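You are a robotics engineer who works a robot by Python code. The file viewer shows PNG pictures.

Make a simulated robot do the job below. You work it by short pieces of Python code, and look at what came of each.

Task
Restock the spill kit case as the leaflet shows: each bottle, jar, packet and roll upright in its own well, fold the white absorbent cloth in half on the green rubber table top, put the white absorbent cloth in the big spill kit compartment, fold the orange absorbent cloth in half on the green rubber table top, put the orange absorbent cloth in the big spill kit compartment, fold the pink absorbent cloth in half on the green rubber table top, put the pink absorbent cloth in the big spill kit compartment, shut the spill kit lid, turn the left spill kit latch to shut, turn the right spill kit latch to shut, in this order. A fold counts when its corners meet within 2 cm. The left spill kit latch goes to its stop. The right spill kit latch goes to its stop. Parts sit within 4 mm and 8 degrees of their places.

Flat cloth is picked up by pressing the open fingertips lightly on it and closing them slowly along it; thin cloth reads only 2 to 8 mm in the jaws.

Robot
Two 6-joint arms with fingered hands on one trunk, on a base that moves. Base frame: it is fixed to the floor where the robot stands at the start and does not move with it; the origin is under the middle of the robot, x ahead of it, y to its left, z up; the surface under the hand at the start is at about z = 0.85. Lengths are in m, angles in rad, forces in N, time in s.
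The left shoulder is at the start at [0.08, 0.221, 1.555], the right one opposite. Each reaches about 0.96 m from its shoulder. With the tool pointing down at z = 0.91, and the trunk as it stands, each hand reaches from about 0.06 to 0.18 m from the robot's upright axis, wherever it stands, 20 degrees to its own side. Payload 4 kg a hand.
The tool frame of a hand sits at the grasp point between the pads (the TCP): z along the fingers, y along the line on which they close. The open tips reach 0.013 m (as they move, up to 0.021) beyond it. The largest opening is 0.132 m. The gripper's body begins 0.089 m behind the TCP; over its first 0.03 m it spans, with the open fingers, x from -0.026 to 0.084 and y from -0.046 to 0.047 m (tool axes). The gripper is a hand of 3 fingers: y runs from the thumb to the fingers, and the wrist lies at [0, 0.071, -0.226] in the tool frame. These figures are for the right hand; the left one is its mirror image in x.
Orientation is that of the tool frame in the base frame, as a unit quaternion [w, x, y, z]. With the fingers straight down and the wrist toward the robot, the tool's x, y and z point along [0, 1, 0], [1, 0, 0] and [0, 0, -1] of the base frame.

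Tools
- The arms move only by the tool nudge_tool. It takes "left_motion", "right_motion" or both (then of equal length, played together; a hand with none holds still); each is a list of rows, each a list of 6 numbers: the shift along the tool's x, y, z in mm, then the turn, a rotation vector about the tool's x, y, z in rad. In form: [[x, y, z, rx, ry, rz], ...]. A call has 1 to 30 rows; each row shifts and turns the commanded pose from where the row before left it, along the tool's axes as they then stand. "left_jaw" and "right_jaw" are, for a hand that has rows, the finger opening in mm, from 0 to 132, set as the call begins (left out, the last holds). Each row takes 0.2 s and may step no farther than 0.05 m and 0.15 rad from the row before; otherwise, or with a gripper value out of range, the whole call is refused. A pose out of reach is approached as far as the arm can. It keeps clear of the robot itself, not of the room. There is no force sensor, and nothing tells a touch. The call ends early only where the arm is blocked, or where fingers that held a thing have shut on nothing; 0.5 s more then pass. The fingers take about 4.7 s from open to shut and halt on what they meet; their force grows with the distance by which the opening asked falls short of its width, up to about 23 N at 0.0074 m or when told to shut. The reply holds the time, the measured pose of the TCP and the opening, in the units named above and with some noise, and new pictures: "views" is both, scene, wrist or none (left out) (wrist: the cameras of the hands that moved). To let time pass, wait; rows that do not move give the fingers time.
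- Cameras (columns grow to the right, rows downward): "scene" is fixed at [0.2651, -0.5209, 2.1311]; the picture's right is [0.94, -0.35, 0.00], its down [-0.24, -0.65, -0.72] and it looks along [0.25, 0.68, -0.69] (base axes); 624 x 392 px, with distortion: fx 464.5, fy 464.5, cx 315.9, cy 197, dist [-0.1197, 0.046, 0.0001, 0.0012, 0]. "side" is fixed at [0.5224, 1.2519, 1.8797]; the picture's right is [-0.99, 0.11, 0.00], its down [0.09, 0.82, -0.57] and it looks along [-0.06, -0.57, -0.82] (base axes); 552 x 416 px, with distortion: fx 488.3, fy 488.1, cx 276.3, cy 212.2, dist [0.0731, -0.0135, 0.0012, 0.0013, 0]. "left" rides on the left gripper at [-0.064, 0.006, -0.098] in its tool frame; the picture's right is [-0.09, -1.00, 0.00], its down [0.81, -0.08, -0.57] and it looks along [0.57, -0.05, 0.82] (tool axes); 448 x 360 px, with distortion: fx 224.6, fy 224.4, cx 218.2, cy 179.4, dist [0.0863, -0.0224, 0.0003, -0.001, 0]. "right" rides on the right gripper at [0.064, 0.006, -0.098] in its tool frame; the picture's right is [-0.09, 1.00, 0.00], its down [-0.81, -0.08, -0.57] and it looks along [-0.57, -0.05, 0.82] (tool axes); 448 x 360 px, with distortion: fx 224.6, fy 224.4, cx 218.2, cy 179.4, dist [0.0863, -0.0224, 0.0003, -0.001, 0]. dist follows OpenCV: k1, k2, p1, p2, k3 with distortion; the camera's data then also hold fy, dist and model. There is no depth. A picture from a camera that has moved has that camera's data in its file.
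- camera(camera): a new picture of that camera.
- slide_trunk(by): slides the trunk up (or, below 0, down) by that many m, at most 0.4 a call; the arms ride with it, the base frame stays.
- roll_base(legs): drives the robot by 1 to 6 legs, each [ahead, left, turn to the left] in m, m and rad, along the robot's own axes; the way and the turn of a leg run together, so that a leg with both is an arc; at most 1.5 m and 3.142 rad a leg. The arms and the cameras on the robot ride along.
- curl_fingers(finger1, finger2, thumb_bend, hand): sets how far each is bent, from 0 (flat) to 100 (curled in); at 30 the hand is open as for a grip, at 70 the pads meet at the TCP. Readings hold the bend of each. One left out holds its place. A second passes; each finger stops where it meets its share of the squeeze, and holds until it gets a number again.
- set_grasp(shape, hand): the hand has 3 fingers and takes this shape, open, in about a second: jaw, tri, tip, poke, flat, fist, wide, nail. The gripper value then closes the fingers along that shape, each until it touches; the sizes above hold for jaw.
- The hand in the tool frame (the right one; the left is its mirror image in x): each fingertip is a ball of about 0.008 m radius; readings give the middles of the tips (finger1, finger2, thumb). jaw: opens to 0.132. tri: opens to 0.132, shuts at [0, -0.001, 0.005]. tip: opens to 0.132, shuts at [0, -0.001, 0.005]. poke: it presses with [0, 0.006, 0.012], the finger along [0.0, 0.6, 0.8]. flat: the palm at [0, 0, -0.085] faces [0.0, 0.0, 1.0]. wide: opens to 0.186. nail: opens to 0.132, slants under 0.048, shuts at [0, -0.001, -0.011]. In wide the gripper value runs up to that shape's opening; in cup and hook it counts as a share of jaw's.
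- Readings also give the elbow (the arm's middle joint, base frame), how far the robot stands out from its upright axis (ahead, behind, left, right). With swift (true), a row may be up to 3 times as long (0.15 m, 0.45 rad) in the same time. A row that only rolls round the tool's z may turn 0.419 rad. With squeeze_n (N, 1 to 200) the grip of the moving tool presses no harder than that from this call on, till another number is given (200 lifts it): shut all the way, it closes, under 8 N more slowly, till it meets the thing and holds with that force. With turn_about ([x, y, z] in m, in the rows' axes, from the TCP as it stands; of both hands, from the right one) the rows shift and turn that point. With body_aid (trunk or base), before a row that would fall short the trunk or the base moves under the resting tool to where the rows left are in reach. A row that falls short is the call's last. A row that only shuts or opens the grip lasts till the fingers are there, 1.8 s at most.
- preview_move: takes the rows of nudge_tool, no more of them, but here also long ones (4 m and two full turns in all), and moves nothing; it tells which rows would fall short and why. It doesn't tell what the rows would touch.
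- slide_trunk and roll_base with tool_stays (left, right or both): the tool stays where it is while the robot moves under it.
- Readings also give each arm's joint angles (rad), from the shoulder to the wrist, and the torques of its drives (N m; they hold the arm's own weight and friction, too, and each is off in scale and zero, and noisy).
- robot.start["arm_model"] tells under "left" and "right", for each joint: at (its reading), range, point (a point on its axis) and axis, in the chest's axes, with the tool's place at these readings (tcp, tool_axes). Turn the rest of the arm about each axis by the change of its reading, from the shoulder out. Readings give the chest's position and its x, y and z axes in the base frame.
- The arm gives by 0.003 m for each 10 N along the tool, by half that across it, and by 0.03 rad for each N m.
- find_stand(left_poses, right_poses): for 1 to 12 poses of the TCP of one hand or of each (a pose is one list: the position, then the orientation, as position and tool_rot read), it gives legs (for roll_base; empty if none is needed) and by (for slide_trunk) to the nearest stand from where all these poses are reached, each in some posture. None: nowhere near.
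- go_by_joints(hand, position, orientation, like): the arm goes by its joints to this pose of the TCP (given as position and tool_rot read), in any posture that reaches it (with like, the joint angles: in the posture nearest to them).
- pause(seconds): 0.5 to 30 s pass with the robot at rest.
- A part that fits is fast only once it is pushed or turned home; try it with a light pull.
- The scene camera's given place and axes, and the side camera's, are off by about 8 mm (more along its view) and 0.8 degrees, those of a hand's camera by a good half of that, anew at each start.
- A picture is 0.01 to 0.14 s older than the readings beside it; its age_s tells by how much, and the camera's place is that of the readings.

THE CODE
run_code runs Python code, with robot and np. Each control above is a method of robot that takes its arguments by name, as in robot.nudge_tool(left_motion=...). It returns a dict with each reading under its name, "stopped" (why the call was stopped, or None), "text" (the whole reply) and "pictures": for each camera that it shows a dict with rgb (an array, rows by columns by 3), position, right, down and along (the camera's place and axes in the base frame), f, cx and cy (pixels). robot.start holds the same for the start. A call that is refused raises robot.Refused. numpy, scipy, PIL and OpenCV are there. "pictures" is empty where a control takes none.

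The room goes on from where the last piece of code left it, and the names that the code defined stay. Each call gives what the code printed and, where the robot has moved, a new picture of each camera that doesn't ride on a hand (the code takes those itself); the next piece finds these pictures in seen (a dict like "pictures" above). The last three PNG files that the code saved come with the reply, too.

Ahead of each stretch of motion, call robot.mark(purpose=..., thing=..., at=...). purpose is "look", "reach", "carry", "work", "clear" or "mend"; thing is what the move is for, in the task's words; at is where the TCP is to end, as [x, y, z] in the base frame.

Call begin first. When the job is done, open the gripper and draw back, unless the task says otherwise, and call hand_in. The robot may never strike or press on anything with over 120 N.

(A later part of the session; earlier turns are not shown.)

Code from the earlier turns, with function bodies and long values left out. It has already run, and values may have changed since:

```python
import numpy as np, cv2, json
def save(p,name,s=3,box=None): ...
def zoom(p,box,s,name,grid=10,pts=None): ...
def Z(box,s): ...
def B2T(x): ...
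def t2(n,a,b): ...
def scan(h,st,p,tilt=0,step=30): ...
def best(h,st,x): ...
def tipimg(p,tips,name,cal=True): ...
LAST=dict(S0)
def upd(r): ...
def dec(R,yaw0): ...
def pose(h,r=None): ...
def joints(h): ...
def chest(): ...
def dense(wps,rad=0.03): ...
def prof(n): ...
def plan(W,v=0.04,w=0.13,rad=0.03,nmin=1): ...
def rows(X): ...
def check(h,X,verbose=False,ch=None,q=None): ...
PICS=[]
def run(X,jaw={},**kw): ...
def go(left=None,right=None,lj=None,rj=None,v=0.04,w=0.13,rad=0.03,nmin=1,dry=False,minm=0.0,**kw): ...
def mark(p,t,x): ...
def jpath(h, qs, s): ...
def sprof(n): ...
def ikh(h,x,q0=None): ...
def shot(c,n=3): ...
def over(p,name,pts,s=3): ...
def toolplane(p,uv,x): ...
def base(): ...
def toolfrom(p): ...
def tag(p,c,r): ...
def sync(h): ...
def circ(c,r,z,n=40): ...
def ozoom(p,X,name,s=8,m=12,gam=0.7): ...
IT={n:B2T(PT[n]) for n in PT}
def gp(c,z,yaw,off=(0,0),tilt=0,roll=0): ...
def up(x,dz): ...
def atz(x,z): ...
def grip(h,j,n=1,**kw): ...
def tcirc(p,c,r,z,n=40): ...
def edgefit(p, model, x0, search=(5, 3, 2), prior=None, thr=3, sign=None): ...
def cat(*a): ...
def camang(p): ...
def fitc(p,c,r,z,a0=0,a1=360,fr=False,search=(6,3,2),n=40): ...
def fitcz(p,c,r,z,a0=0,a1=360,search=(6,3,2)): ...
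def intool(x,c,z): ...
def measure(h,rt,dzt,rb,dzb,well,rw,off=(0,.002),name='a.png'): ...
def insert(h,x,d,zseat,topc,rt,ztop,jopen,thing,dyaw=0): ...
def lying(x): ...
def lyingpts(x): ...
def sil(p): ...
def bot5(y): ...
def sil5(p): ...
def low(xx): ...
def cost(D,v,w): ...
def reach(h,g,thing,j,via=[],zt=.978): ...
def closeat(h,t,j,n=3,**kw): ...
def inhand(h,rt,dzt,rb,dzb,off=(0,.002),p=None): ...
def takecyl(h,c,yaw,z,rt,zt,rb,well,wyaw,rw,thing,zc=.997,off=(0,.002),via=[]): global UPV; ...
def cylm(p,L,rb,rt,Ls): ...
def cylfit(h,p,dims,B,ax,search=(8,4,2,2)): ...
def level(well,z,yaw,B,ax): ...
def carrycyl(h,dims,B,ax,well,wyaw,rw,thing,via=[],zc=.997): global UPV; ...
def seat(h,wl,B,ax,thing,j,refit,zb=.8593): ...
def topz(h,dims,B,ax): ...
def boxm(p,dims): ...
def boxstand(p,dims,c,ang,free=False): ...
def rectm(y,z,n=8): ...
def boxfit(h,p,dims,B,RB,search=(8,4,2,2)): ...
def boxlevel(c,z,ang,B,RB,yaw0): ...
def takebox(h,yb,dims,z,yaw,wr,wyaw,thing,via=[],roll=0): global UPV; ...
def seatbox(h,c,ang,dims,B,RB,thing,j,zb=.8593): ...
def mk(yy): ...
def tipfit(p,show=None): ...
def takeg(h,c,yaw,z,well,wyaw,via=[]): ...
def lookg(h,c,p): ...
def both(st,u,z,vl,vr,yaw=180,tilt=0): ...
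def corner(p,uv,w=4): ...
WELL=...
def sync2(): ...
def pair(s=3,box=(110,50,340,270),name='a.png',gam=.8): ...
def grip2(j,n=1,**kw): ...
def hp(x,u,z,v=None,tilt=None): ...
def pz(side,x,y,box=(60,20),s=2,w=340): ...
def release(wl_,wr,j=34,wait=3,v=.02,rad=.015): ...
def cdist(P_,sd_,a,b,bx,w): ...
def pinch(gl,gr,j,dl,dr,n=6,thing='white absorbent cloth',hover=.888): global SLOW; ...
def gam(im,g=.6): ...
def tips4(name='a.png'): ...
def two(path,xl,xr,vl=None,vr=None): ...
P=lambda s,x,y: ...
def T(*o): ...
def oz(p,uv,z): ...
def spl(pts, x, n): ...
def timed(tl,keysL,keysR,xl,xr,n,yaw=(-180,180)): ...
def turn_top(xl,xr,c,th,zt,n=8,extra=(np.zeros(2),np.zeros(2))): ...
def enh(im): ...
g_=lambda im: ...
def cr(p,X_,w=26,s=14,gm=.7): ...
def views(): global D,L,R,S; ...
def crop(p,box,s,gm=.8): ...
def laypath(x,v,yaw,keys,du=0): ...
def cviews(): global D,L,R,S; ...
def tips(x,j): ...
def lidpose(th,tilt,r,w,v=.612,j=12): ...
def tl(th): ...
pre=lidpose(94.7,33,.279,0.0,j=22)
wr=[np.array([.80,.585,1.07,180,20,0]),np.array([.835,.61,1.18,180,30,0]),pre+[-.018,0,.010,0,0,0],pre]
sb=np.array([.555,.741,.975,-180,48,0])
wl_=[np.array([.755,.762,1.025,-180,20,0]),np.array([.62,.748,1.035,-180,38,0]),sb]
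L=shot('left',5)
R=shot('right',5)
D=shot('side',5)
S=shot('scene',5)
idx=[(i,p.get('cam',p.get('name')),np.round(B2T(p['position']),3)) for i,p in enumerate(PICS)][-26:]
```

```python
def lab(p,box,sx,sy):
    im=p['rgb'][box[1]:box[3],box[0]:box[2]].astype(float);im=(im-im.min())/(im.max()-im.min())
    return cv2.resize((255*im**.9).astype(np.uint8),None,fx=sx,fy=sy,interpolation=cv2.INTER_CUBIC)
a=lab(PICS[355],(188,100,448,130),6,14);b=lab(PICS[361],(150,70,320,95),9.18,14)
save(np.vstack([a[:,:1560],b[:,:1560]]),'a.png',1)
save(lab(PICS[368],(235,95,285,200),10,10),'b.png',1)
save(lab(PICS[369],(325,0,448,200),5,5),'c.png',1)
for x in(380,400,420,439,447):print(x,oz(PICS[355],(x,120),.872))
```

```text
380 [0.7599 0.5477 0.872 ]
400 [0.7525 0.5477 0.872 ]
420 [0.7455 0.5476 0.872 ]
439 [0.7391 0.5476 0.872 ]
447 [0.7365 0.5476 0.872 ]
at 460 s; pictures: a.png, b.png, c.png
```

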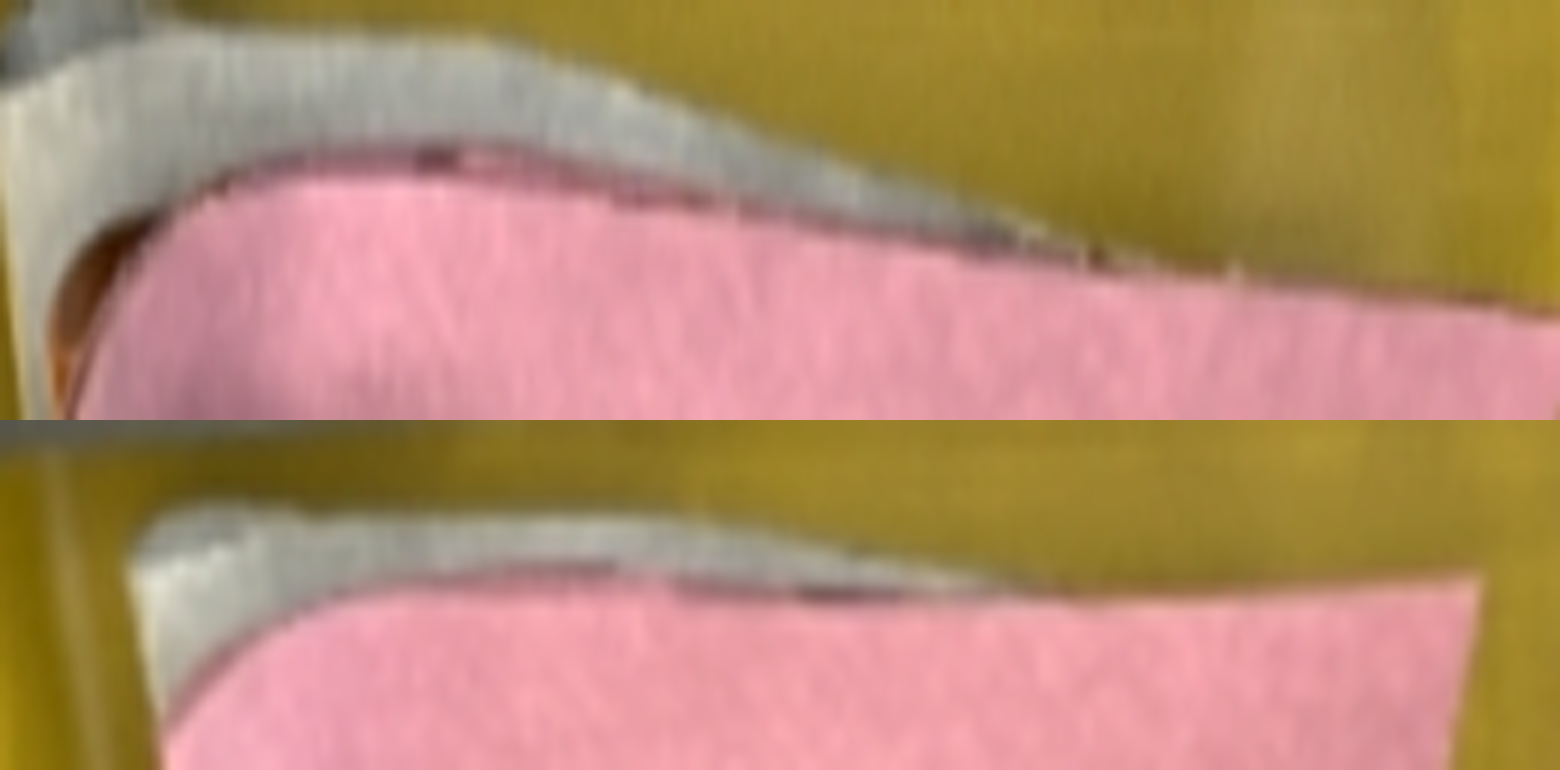

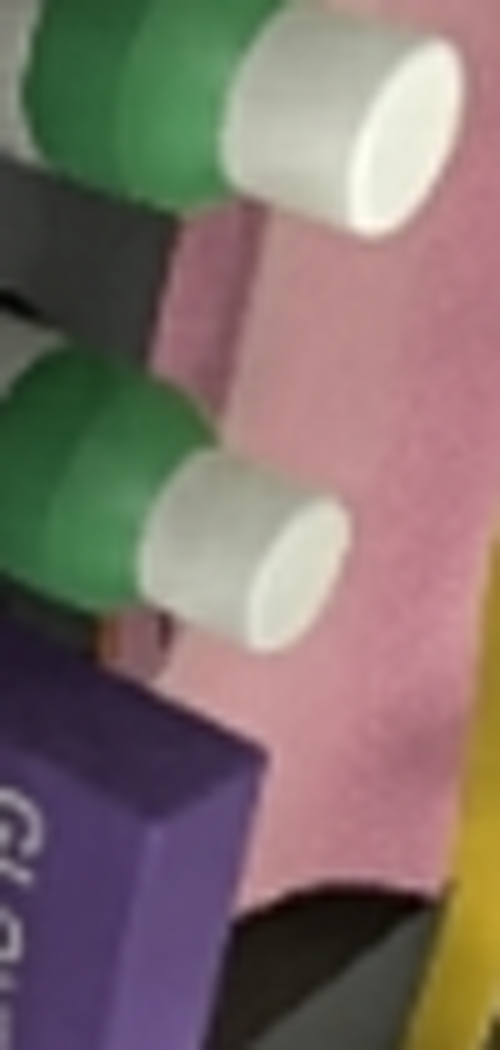

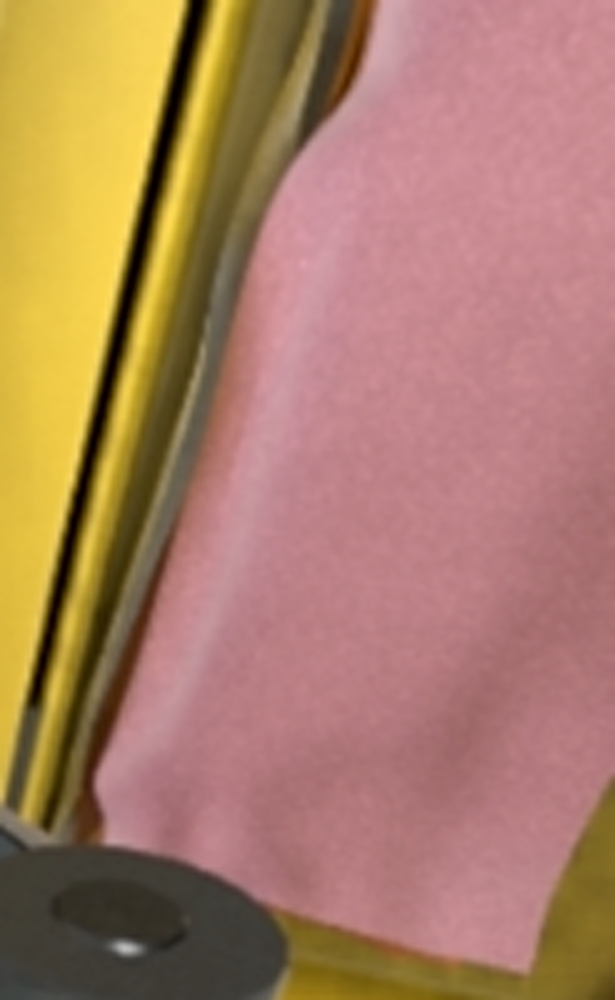

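```python
def tl(th): return np.interp(th,[0,30,60,94.7],[60,48,38,33])
def lp(th): return lidpose(th,tl(th),np.interp(th,[0,30,60,94.7],[.2645,.261,.2595,.255]),.0023)
xl,xr=sync2();SLOW=None
g0=lp(94.7)
mark('reach','spill kit lid',g0)
go(right=[g0],v=.009)
xr=sync('right')
ths=94.7-np.array([0,.8,2.6,5.2,8.2,10.7,11.7])
A=np.vstack([xr]+[lp(t) for t in ths])
mark('work','spill kit lid',lp(0))
r=run({'right':A},{'right':12})
print(r['right_fingertips'],r['right_bend'])
L,R=pair(box=(10,0,448,360),s=2)
D=shot('side',3);zoom(D,(70,150,330,416),4,'b.png')
```

```text
right n 4 at [  0.9006   0.6112   1.1582 180.0858  33.0589   0.207 ] err mm [ 0.4 -0.8 -0.2] open 0.0218 t 461.1
right n 7 at [  0.849    0.6116   1.1585 180.1238  34.4027   0.2007] err mm [ 1.  -0.4 -0.7] open 0.0112 t 464.0
[[0.0121, 0.0127, 0.005], [-0.0121, 0.0119, 0.0049], [0.0004, -0.0132, 0.004]] [68.0, 67.0, 67.0]
at 464 s; pictures: scene, side, a.png, b.png
```

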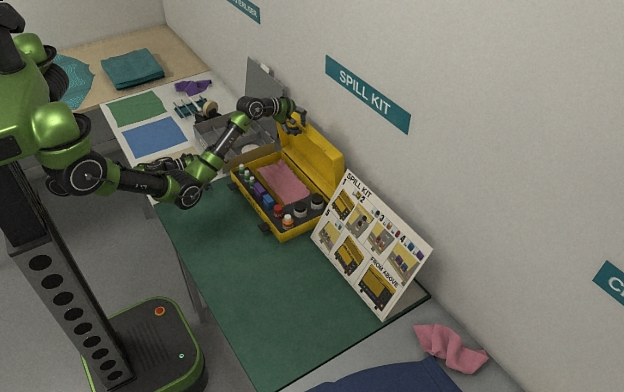

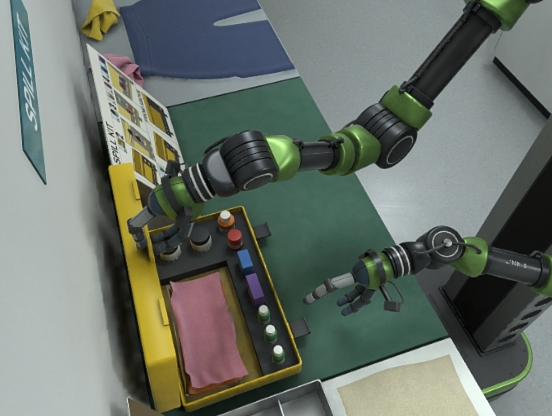

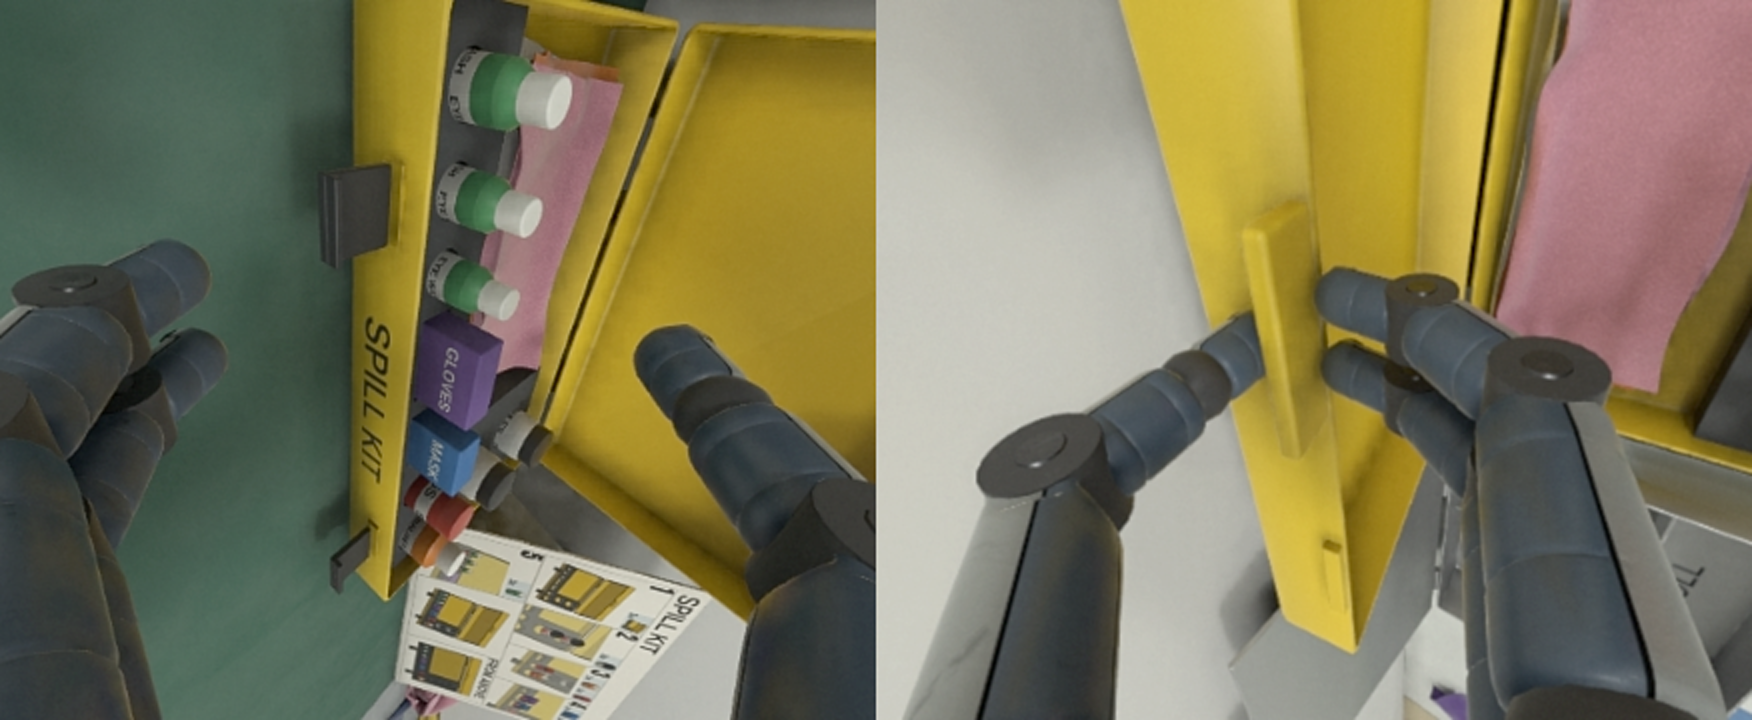

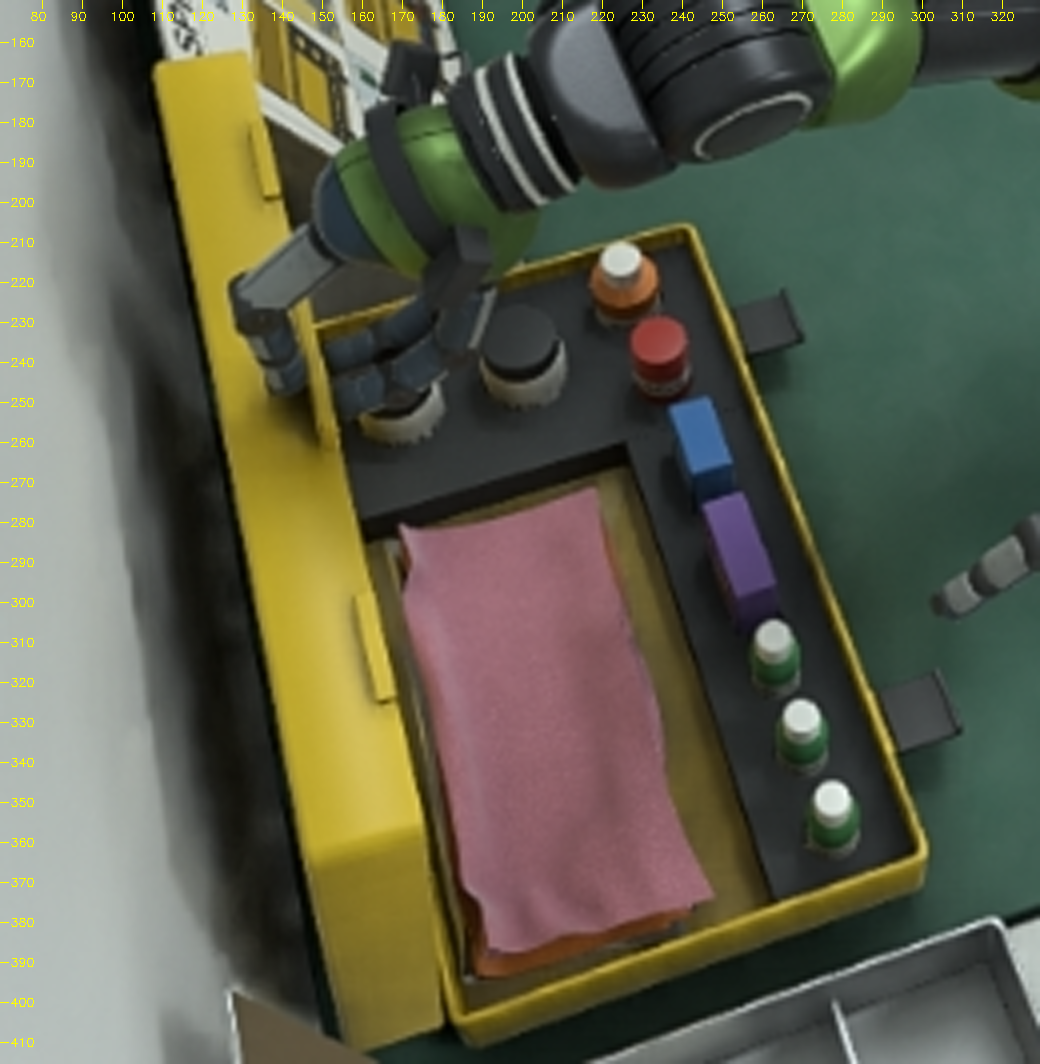

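```python
xr=sync('right')
n=21;sp=prof(n)*np.interp(np.arange(n),[0,13,n-1],[1,1,.6]);a=np.r_[0,np.cumsum(sp)];a/=a[-1]
ths=83-(83-3)*a
A=np.vstack([xr]+[lp(t) for t in ths[1:]])
print(check('right',A))
pv=robot.preview_move(right_motion=rows(A));print(pv['text'][:200])
if 'every row' in pv['text']:
    mark('work','spill kit lid',lp(0))
    r=run({'right':A})
    print(r['right_fingertips'],r['right_bend'],joints('right'))
    L,R=pair(box=(10,0,448,360),s=2)
    S=shot('scene',3);zoom(S,(170,130,350,260),6,'b.png')
```

```text
((0.218, 2, 5), 0.0, 0.18, array([-0.5521, -0.1178,  1.5578, -2.0287, -0.6299, -1.1215]))
every row is in reach
right fingertips at the last pose, as now bent (base frame): [[0.467, 0.719, 0.903], [0.462, 0.742, 0.904], [0.477, 0.733, 0.927]]
right n 21 at [  0.6143   0.6116   0.9175 179.6664  59.3342  -0.1123] err mm [ 2.2 -0.4 -1.4] open 0.0122 t 468.9
[[0.0121, 0.0127, 0.005], [-0.0124, 0.0134, 0.005], [0.0002, -0.0147, 0.0051]] [67.0, 67.0, 66.0] [-0.548 -0.119  1.548 -2.056 -0.637 -1.093]
at 469 s; pictures: scene, side, a.png, b.png
```

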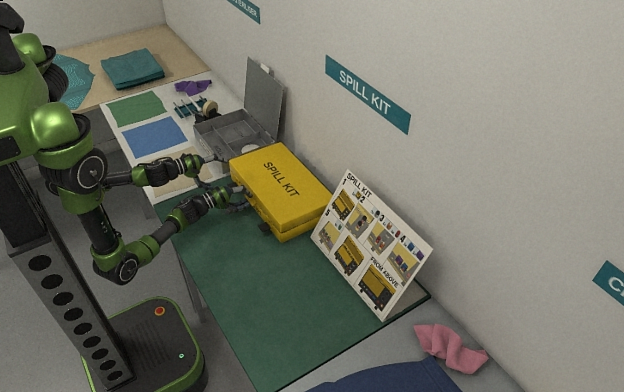

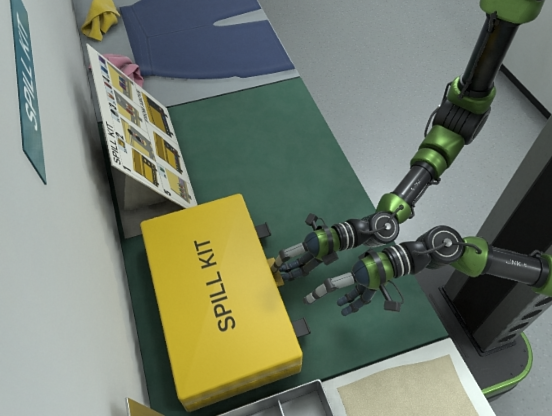

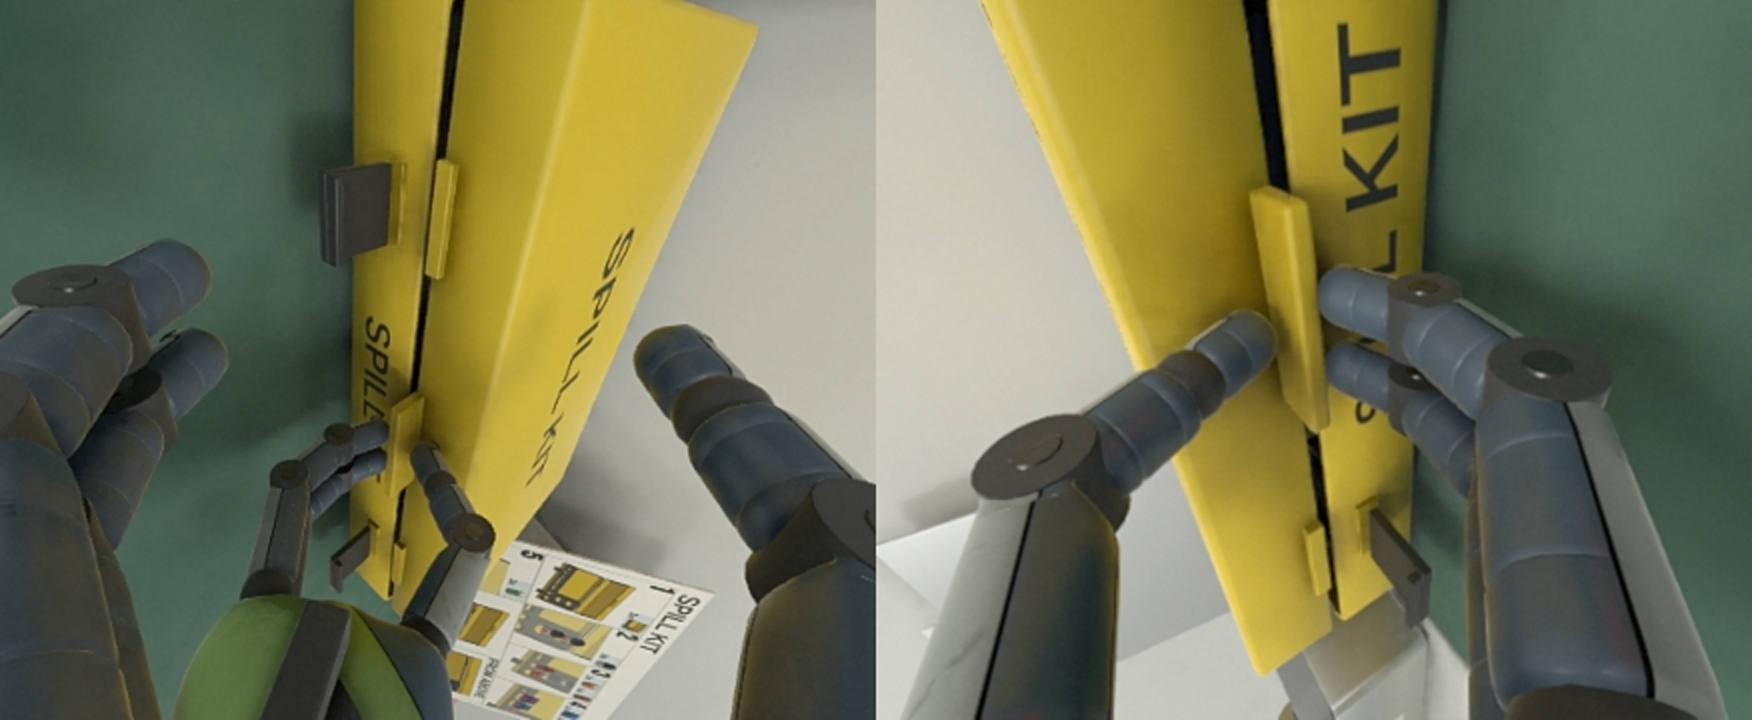

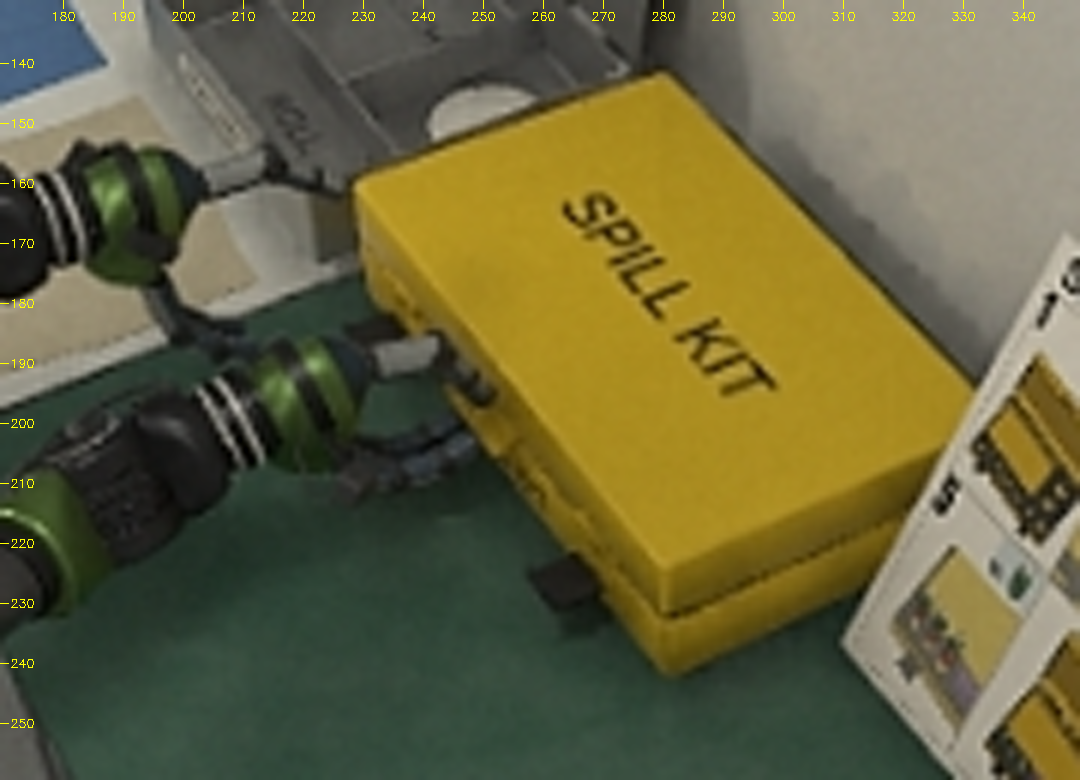

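```python
xr=sync('right')
A=np.vstack([xr]+[lp(t) for t in (2.2,1.1,.2,-.4,-.6)])
mark('work','spill kit lid',A[-1])
r=run({'right':A})
print(r['right_fingertips'],r['right_bend'],r.get('right_torques'))
L,R=pair(box=(10,0,448,360),s=2)
save(np.hstack([crop(L,(155,60,255,160),8),crop(R,(150,0,290,100),8)]),'b.png',1)
```

```text
right n 5 at [  0.6122   0.6116   0.9043 180.111   60.0735   0.4105] err mm [ 0.9 -0.4  2.1] open 0.0131 t 470.5
[[0.0117, 0.0141, 0.0045], [-0.0124, 0.0134, 0.005], [0.0001, -0.0174, 0.0052]] [66.0, 66.0, 66.0] None
at 471 s; pictures: scene, side, a.png, b.png
```

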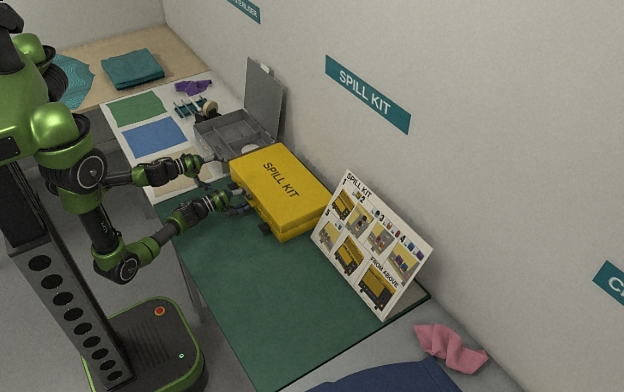

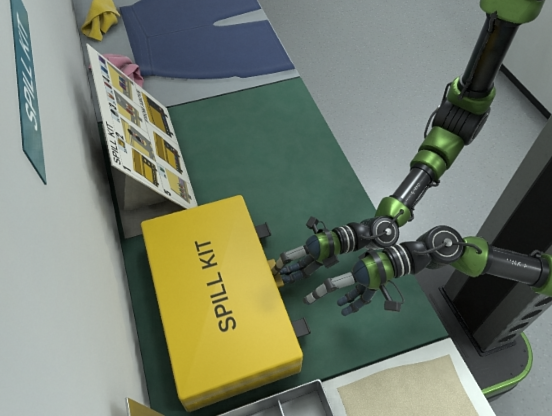

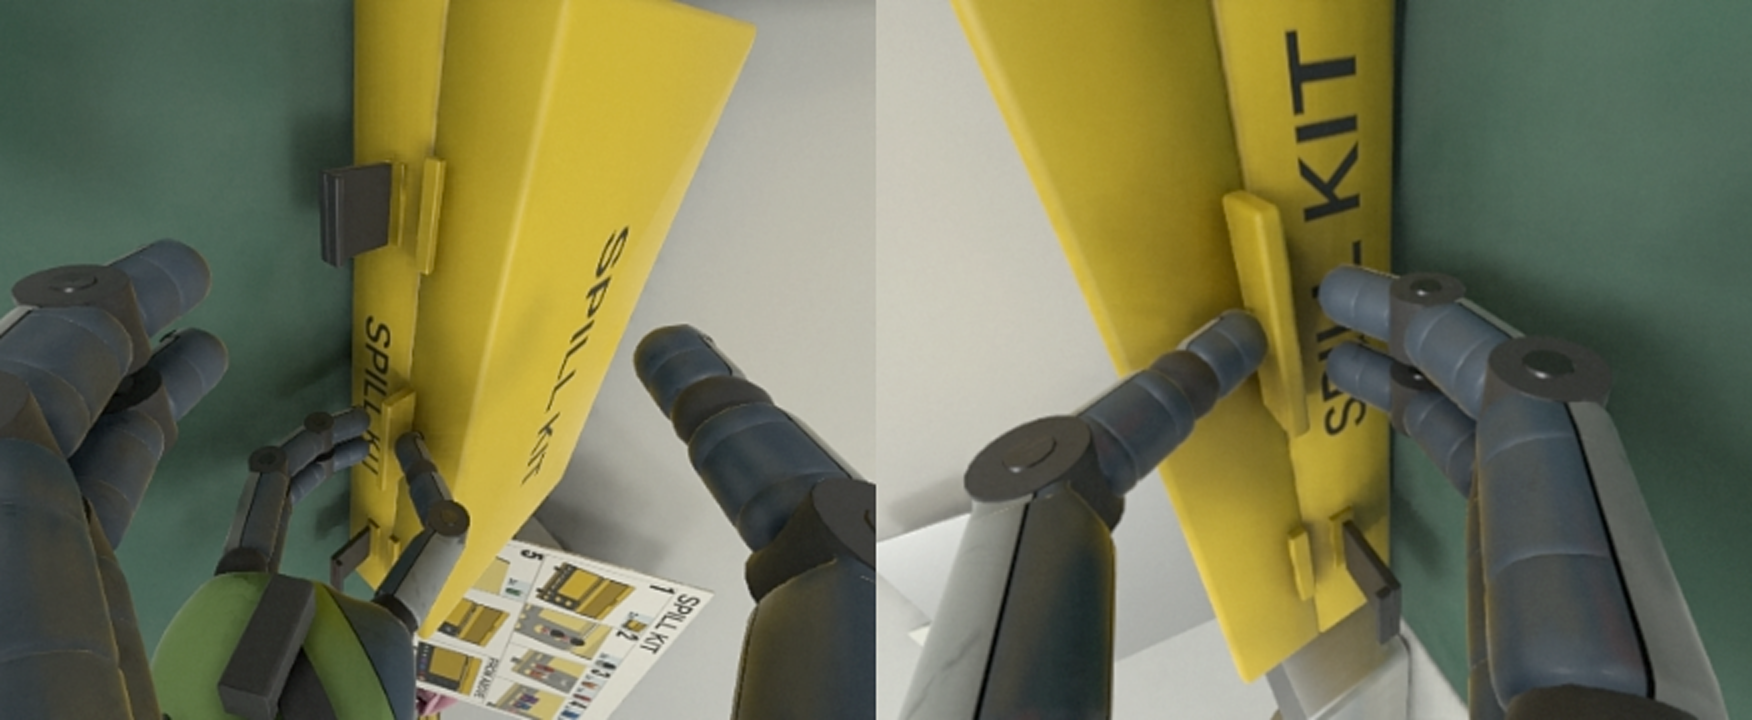

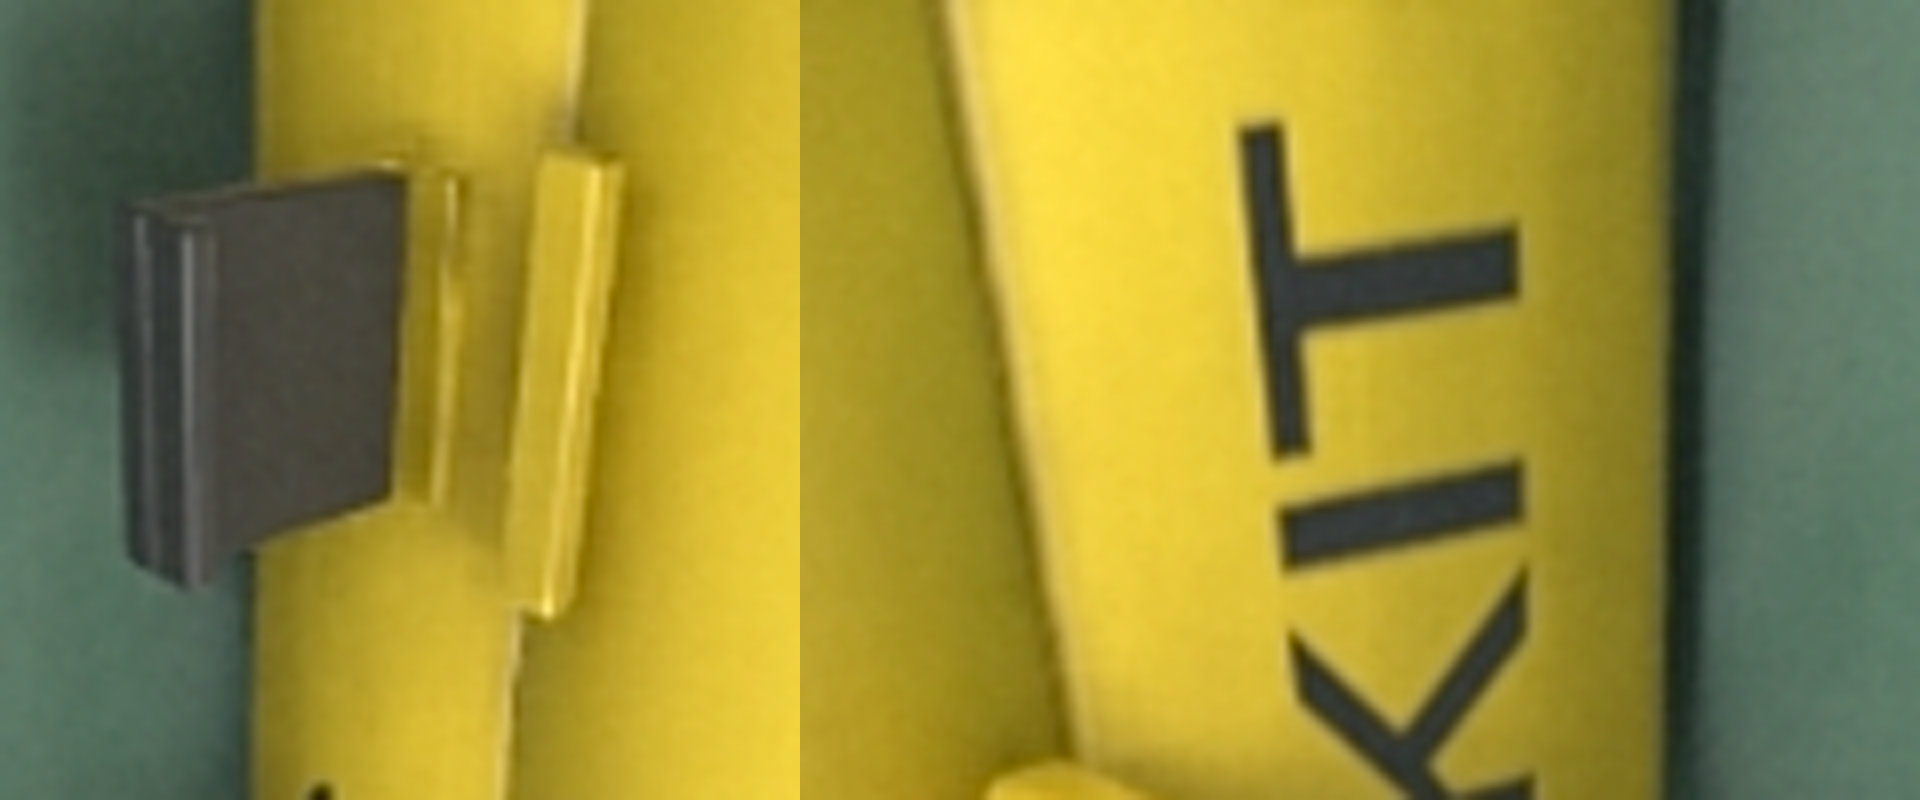

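```python
L=shot('left',6);R=shot('right',6)
save(crop(R,(195,245,275,335),11,.7),'a.png',1)
save(crop(L,(165,250,225,305),16,.7),'b.png',1)
zl=Z((155,60),8)
def onv(p,uv,v):
    a=oz(p,uv,.86);b=oz(p,uv,.92);t=(v-a[1])/(b[1]-a[1]);return np.round(a+(b-a)*t,4)
print(T((L,zl(130,562)),(R,P('R',1398,582))),T((L,zl(192,588)),(R,P('R',1378,590))))
print(T((L,zl(118,207)),(R,P('R',1400,632))),T((L,zl(188,225)),(R,P('R',1383,643))))
print(T((L,zl(392,497)),(R,P('R',1343,522))))
print([k for k in LAST])
```

```text
(array([0.5938, 0.7228, 0.883 ]), [0.3, 0.3]) (array([0.5953, 0.7225, 0.8914]), [0.4, 0.4])
(array([0.5926, 0.7584, 0.8836]), [0.6, 0.6]) (array([0.5933, 0.7588, 0.8924]), [0.8, 0.8])
(array([0.6285, 0.7236, 0.8865]), [0.2, 0.2])
['stopped', 'text', 'clock', 'left_position', 'left_tool_rot', 'left_opening', 'left_shape', 'left_bend', 'left_fingertips', 'left_joint angles', 'left_joint torques', 'left_elbow', 'right_position', 'right_tool_rot', 'right_opening', 'right_shape', 'right_bend', 'right_fingertips', 'right_joint angles', 'right_joint torques', 'right_elbow', 'trunk travel left (down, up)', 'robot x, y, heading', 'stands out', 'chest position', 'chest axes', 'pictures', 'arm_model', "left joints allow a turn about the tool's z of", "right joints allow a turn about the tool's z of", 'taken', 'stopped in row 7 (right hand)', 'right hand out of reach, approached as far as the arm can', 'stopped in row 6 (right hand)']
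at 471 s; pictures: a.png, b.png
```

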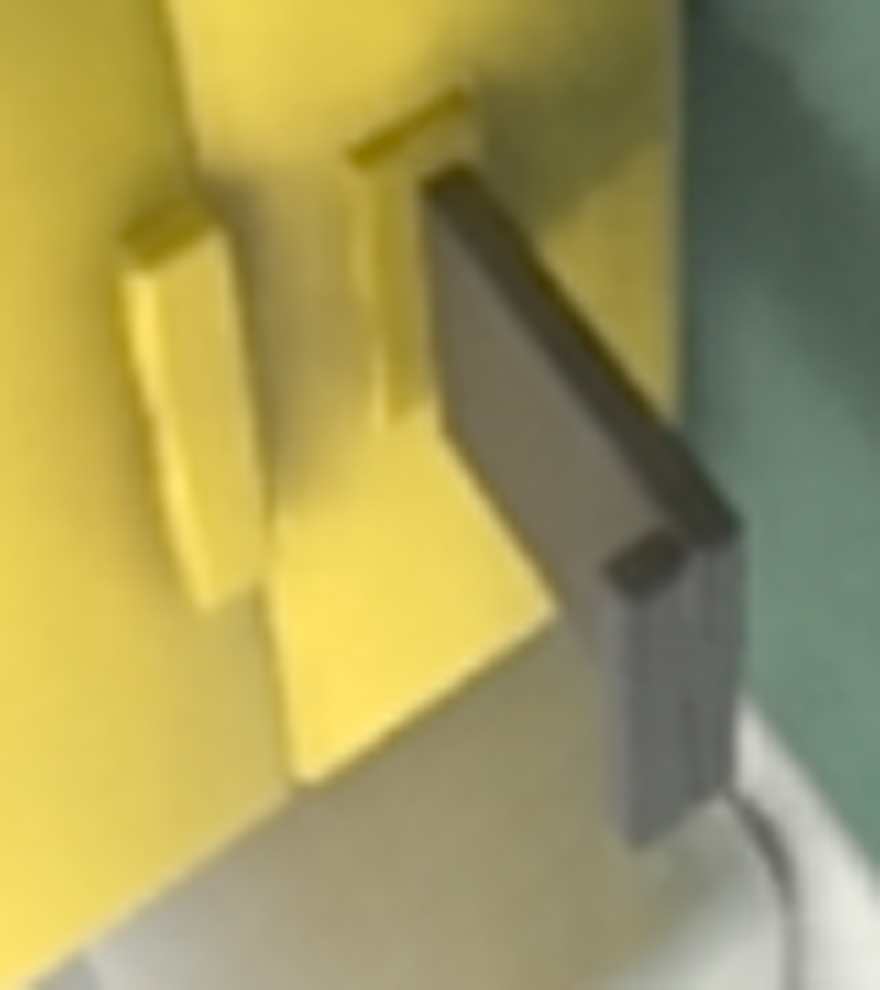

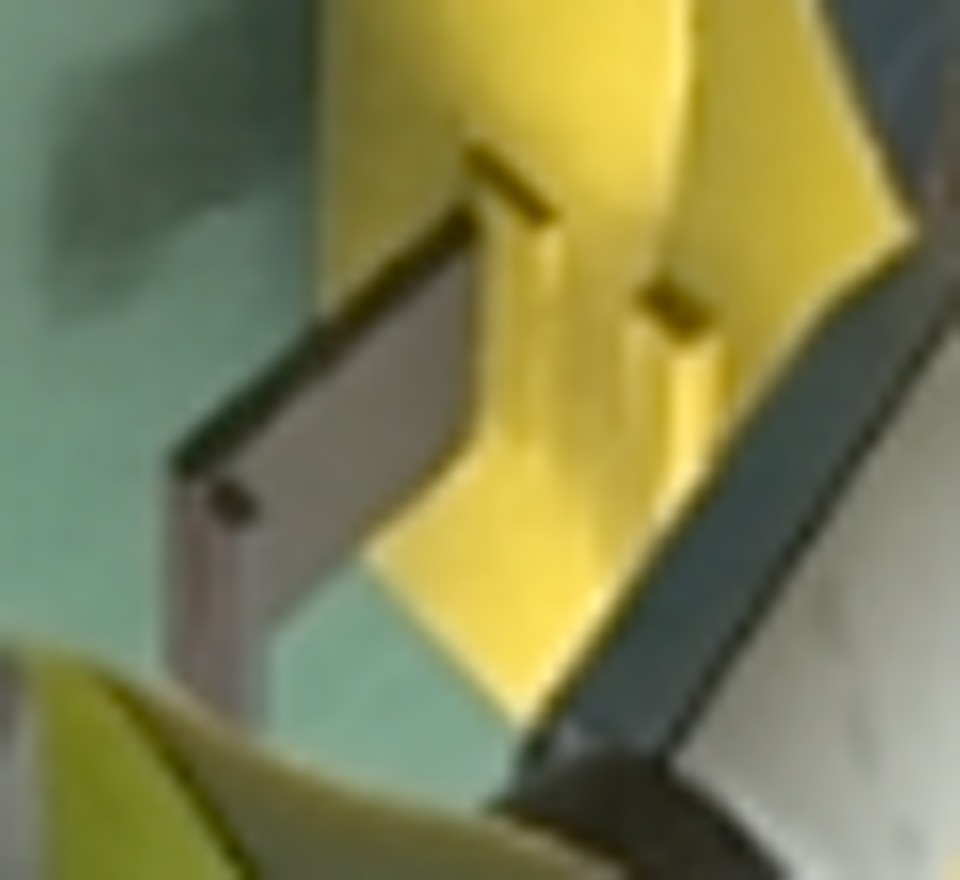

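```python
HL=np.array([.6283,.8848])
def fpose(h,u,z,v,tilt,j=105):
    x=np.array([0,v,0,180. if h=='right' else -180.,tilt,0.]);f,_=tips(x,j);x[0]=u-f[0];x[2]=z-f[2];return x
def lat(h,ph,v,tilt,rho=.0265,H=HL):
    t=np.radians(ph);p=H+rho*np.array([-np.cos(t),np.sin(t)])+.0098*np.array([-np.sin(t),-np.cos(t)]);return fpose(h,p[0],p[1],v,tilt)
xl,xr=sync2();SLOW=None
eL=fpose('left',.562,.886,.7406,58);eR=fpose('right',.545,.895,.4795,60)
wr=[xr+[-.006,0,.003,0,0,0],xr+[-.035,-.005,.012,0,0,0],eR]
X1=plan({'left':[eL],'right':wr},v=.016,rad=.02,nmin=14)
for h in X1: print(h,check(h,X1[h],h=='right'))
print(LAST['left_fingertips'])
swL=np.array([eL,fpose('left',.601,.869,.7406,58)]+[lat('left',p,.7406,58) for p in(0,30,60,90)])
print(check('left',swL,True))
swR=np.array([eR,fpose('right',.601,.869,.4795,60)]+[lat('right',p,.4795,60) for p in(0,30,60,90)])
print(check('right',swR,True,q=check('right',X1['right'])[3]))
pv=robot.preview_move(left_motion=rows(X1['left']),right_motion=rows(X1['right']));print(pv['text'][:300])
```

```text
left ((0.585, 1, 2), 0.0001, 0.06, array([-0.4958, -0.2141,  1.7156, -1.9759, -0.525 , -1.1806]))
0 [  0.6114   0.612    0.9047 179.9533  59.9745   0.094 ] [-0.5545 -0.1033  1.4843 -2.1204 -0.6714 -1.019 ] 0.0
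1 [  0.6066   0.6119   0.907  179.9533  59.9745   0.094 ] [-0.5621 -0.1161  1.504  -2.1069 -0.6742 -1.0345] 0.0
2 [  0.5965   0.6104   0.9104 179.9533  59.9745   0.094 ] [-0.5759 -0.1431  1.5407 -2.0855 -0.6811 -1.0588] 0.0
3 [  0.5842   0.607    0.9146 179.9538  59.9748   0.093 ] [-0.5888 -0.1778  1.5857 -2.0647 -0.6873 -1.0828] 0.0
4 [  0.577    0.5968   0.919  179.9571  59.9766   0.0863] [-0.5738 -0.2113  1.6291 -2.0652 -0.6695 -1.0853] 0.0
5 [  0.5754   0.5839   0.9226 179.9618  59.9791   0.077 ] [-0.5389 -0.2353  1.6606 -2.0838 -0.6354 -1.0684] 0.0
6 [  0.5748   0.5709   0.926  179.9665  59.9817   0.0673] [-0.4995 -0.256   1.6881 -2.109  -0.5981 -1.0443] 0.0
7 [  0.5742   0.5578   0.9293 179.9713  59.9843   0.0577] [-0.458  -0.2755  1.7141 -2.1394 -0.5596 -1.0146] 0.0
8 [  0.5736   0.5448   0.9327 179.9761  59.9869   0.0481] [-0.4145 -0.2937  1.7386 -2.1763 -0.52   -0.9781] 0.0
9 [  0.573    0.5317   0.936  179.9809  59.9896   0.0385] [-0.369  -0.3105  1.7617 -2.2215 -0.4795 -0.933 ] 0.0
10 [  0.5724   0.5187   0.9394 179.9857  59.9922   0.0289] [-0.3215 -0.3258  1.7834 -2.2772 -0.4387 -0.877 ] 0.0
11 [  0.5719   0.5056   0.9427 179.9904  59.9948   0.0192] [-0.2721 -0.3395  1.8037 -2.3465 -0.3979 -0.8069] 0.0
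12 [  0.5713   0.4926   0.9461 179.9952  59.9974   0.0096] [-0.2211 -0.3516  1.8226 -2.4339 -0.3582 -0.7186] 0.0001
13 [  0.5708   0.4834   0.9485 179.9986  59.9992   0.0029] [-0.1844 -0.359   1.8349 -2.5092 -0.3316 -0.6424] 0.0
14 [  0.5707   0.4795   0.9495 180.      60.       0.    ] [-0.1684 -0.362   1.84   -2.5461 -0.3206 -0.6049] 0.0
right ((0.316, 14, 3), 0.0001, 0.09, array([-0.1684, -0.362 ,  1.84  , -2.5461, -0.3206, -0.6049]))
[[-0.0118, 0.0607, 0.0047], [0.0121, 0.0599, 0.0048], [-0.0003, -0.0613, 0.0051]]
0 [   0.5896    0.7406    0.9395 -180.       58.        0.    ] [-0.4957 -0.2141  1.7154 -1.9763 -0.5251 -1.1801] 0.0
1 [   0.6286    0.7406    0.9225 -180.       58.        0.    ] [-0.4411 -0.113   1.571  -2.0942 -0.4958 -1.0507] 0.0001
2 [   0.6294    0.7406    0.9285 -180.       58.        0.    ] [-0.44   -0.1145  1.5901 -2.0664 -0.4863 -1.0823] 0.0
3 [   0.628     0.7406    0.9431 -180.       58.        0.    ] [-0.4416 -0.1249  1.6433 -1.9908 -0.4688 -1.1673] 0.0
4 [   0.6341    0.7406    0.9564 -180.       58.        0.    ] [-0.4339 -0.1152  1.6728 -1.9233 -0.4469 -1.2429] 0.0
5 [   0.6461    0.7406    0.9648 -180.       58.        0.    ] [-0.4198 -0.0887  1.671  -1.8831 -0.4255 -1.2873] 0.0
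((0.768, 1, 3), 0.0001, 0.72, array([-0.4198, -0.0887,  1.671 , -1.8831, -0.4255, -1.2873]))
0 [  0.5707   0.4795   0.9495 180.      60.       0.    ] [-0.1684 -0.362   1.84   -2.5461 -0.3206 -0.6049] 0.0
1 [  0.6267   0.4795   0.9235 180.      60.       0.    ] [-0.1341 -0.2035  1.636  -2.7018 -0.3433 -0.4445] 0.0001
2 [  0.6275   0.4795   0.9295 180.      60.       0.    ] [-0.1336 -0.2051  1.6552 -2.681  -0.3274 -0.4666] 0.0
3 [  0.6261   0.4795   0.944  180.      60.       0.    ] [-0.1342 -0.2166  1.7085 -2.6177 -0.2908 -0.533 ] 0.0
4 [  0.6322   0.4795   0.9573 180.      60.       0.    ] [-0.1313 -0.2067  1.7388 -2.5507 -0.255  -0.6027] 0.0001
5 [  0.6442   0.4795   0.9658 180.      60.       0.    ] [-0.126  -0.1785  1.7383 -2.5039 -0.2294 -0.651 ] 0.0
((0.161, 1, 3), 0.0001, 0.2, array([-0.126 , -0.1785,  1.7383, -2.5039, -0.2294, -0.651 ]))
every row is in reach
left fingertips at the last pose, as now bent (base frame): [[0.384, 0.856, 0.886], [0.39, 0.833, 0.886], [0.449, 0.858, 0.989]]
right fingertips at the last pose, as now bent (base frame): [[0.453, 0.58, 0.932], [0.448, 0.603, 0.932], [0.466, 0.595, 0.96]]
at 471 s; pictures: scene, side
```

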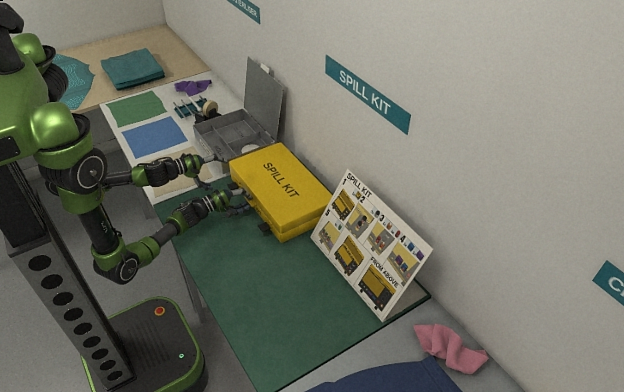

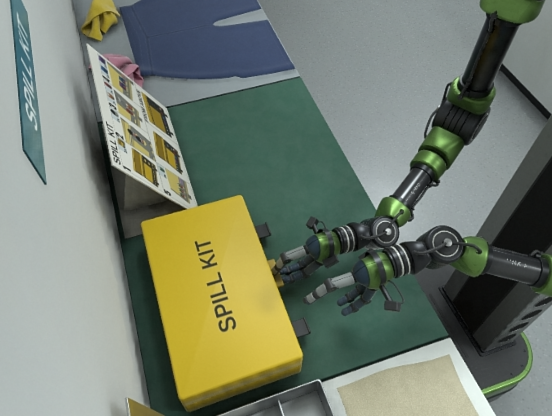

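```python
mark('clear','spill kit lid',eR)
r=run(X1,{'right':105})
L,R=pair(box=(10,0,448,360),s=2)
print(sync2(),tips(pose('left'),105),tips(pose('right'),105),LAST['right_fingertips'])
```

```text
left n 14 at [   0.5892    0.7395    0.9396 -179.6656   57.9086    0.57  ] err mm [-0.4 -1.1  0.1] open 0.1053 t 473.9
right n 14 at [  0.5716   0.4787   0.9469 180.3191  59.7046   0.4878] err mm [ 0.9 -0.8 -2.6] open 0.105 t 473.9
(array([   0.59  ,    0.74  ,    0.9399, -179.9504,   57.8363,    0.2305]), array([  0.5709,   0.4791,   0.9475, 180.09  ,  59.7112,   0.1301])) (array([0.5623, 0.74  , 0.8864]), array([0.626 , 0.74  , 0.9896])) (array([0.545 , 0.4791, 0.8932]), array([0.6053, 0.4792, 0.9984])) [[0.0124, 0.0595, 0.0051], [-0.0115, 0.0614, 0.0055], [-0.0012, -0.0618, 0.0044]]
at 474 s; pictures: scene, side, a.png
```

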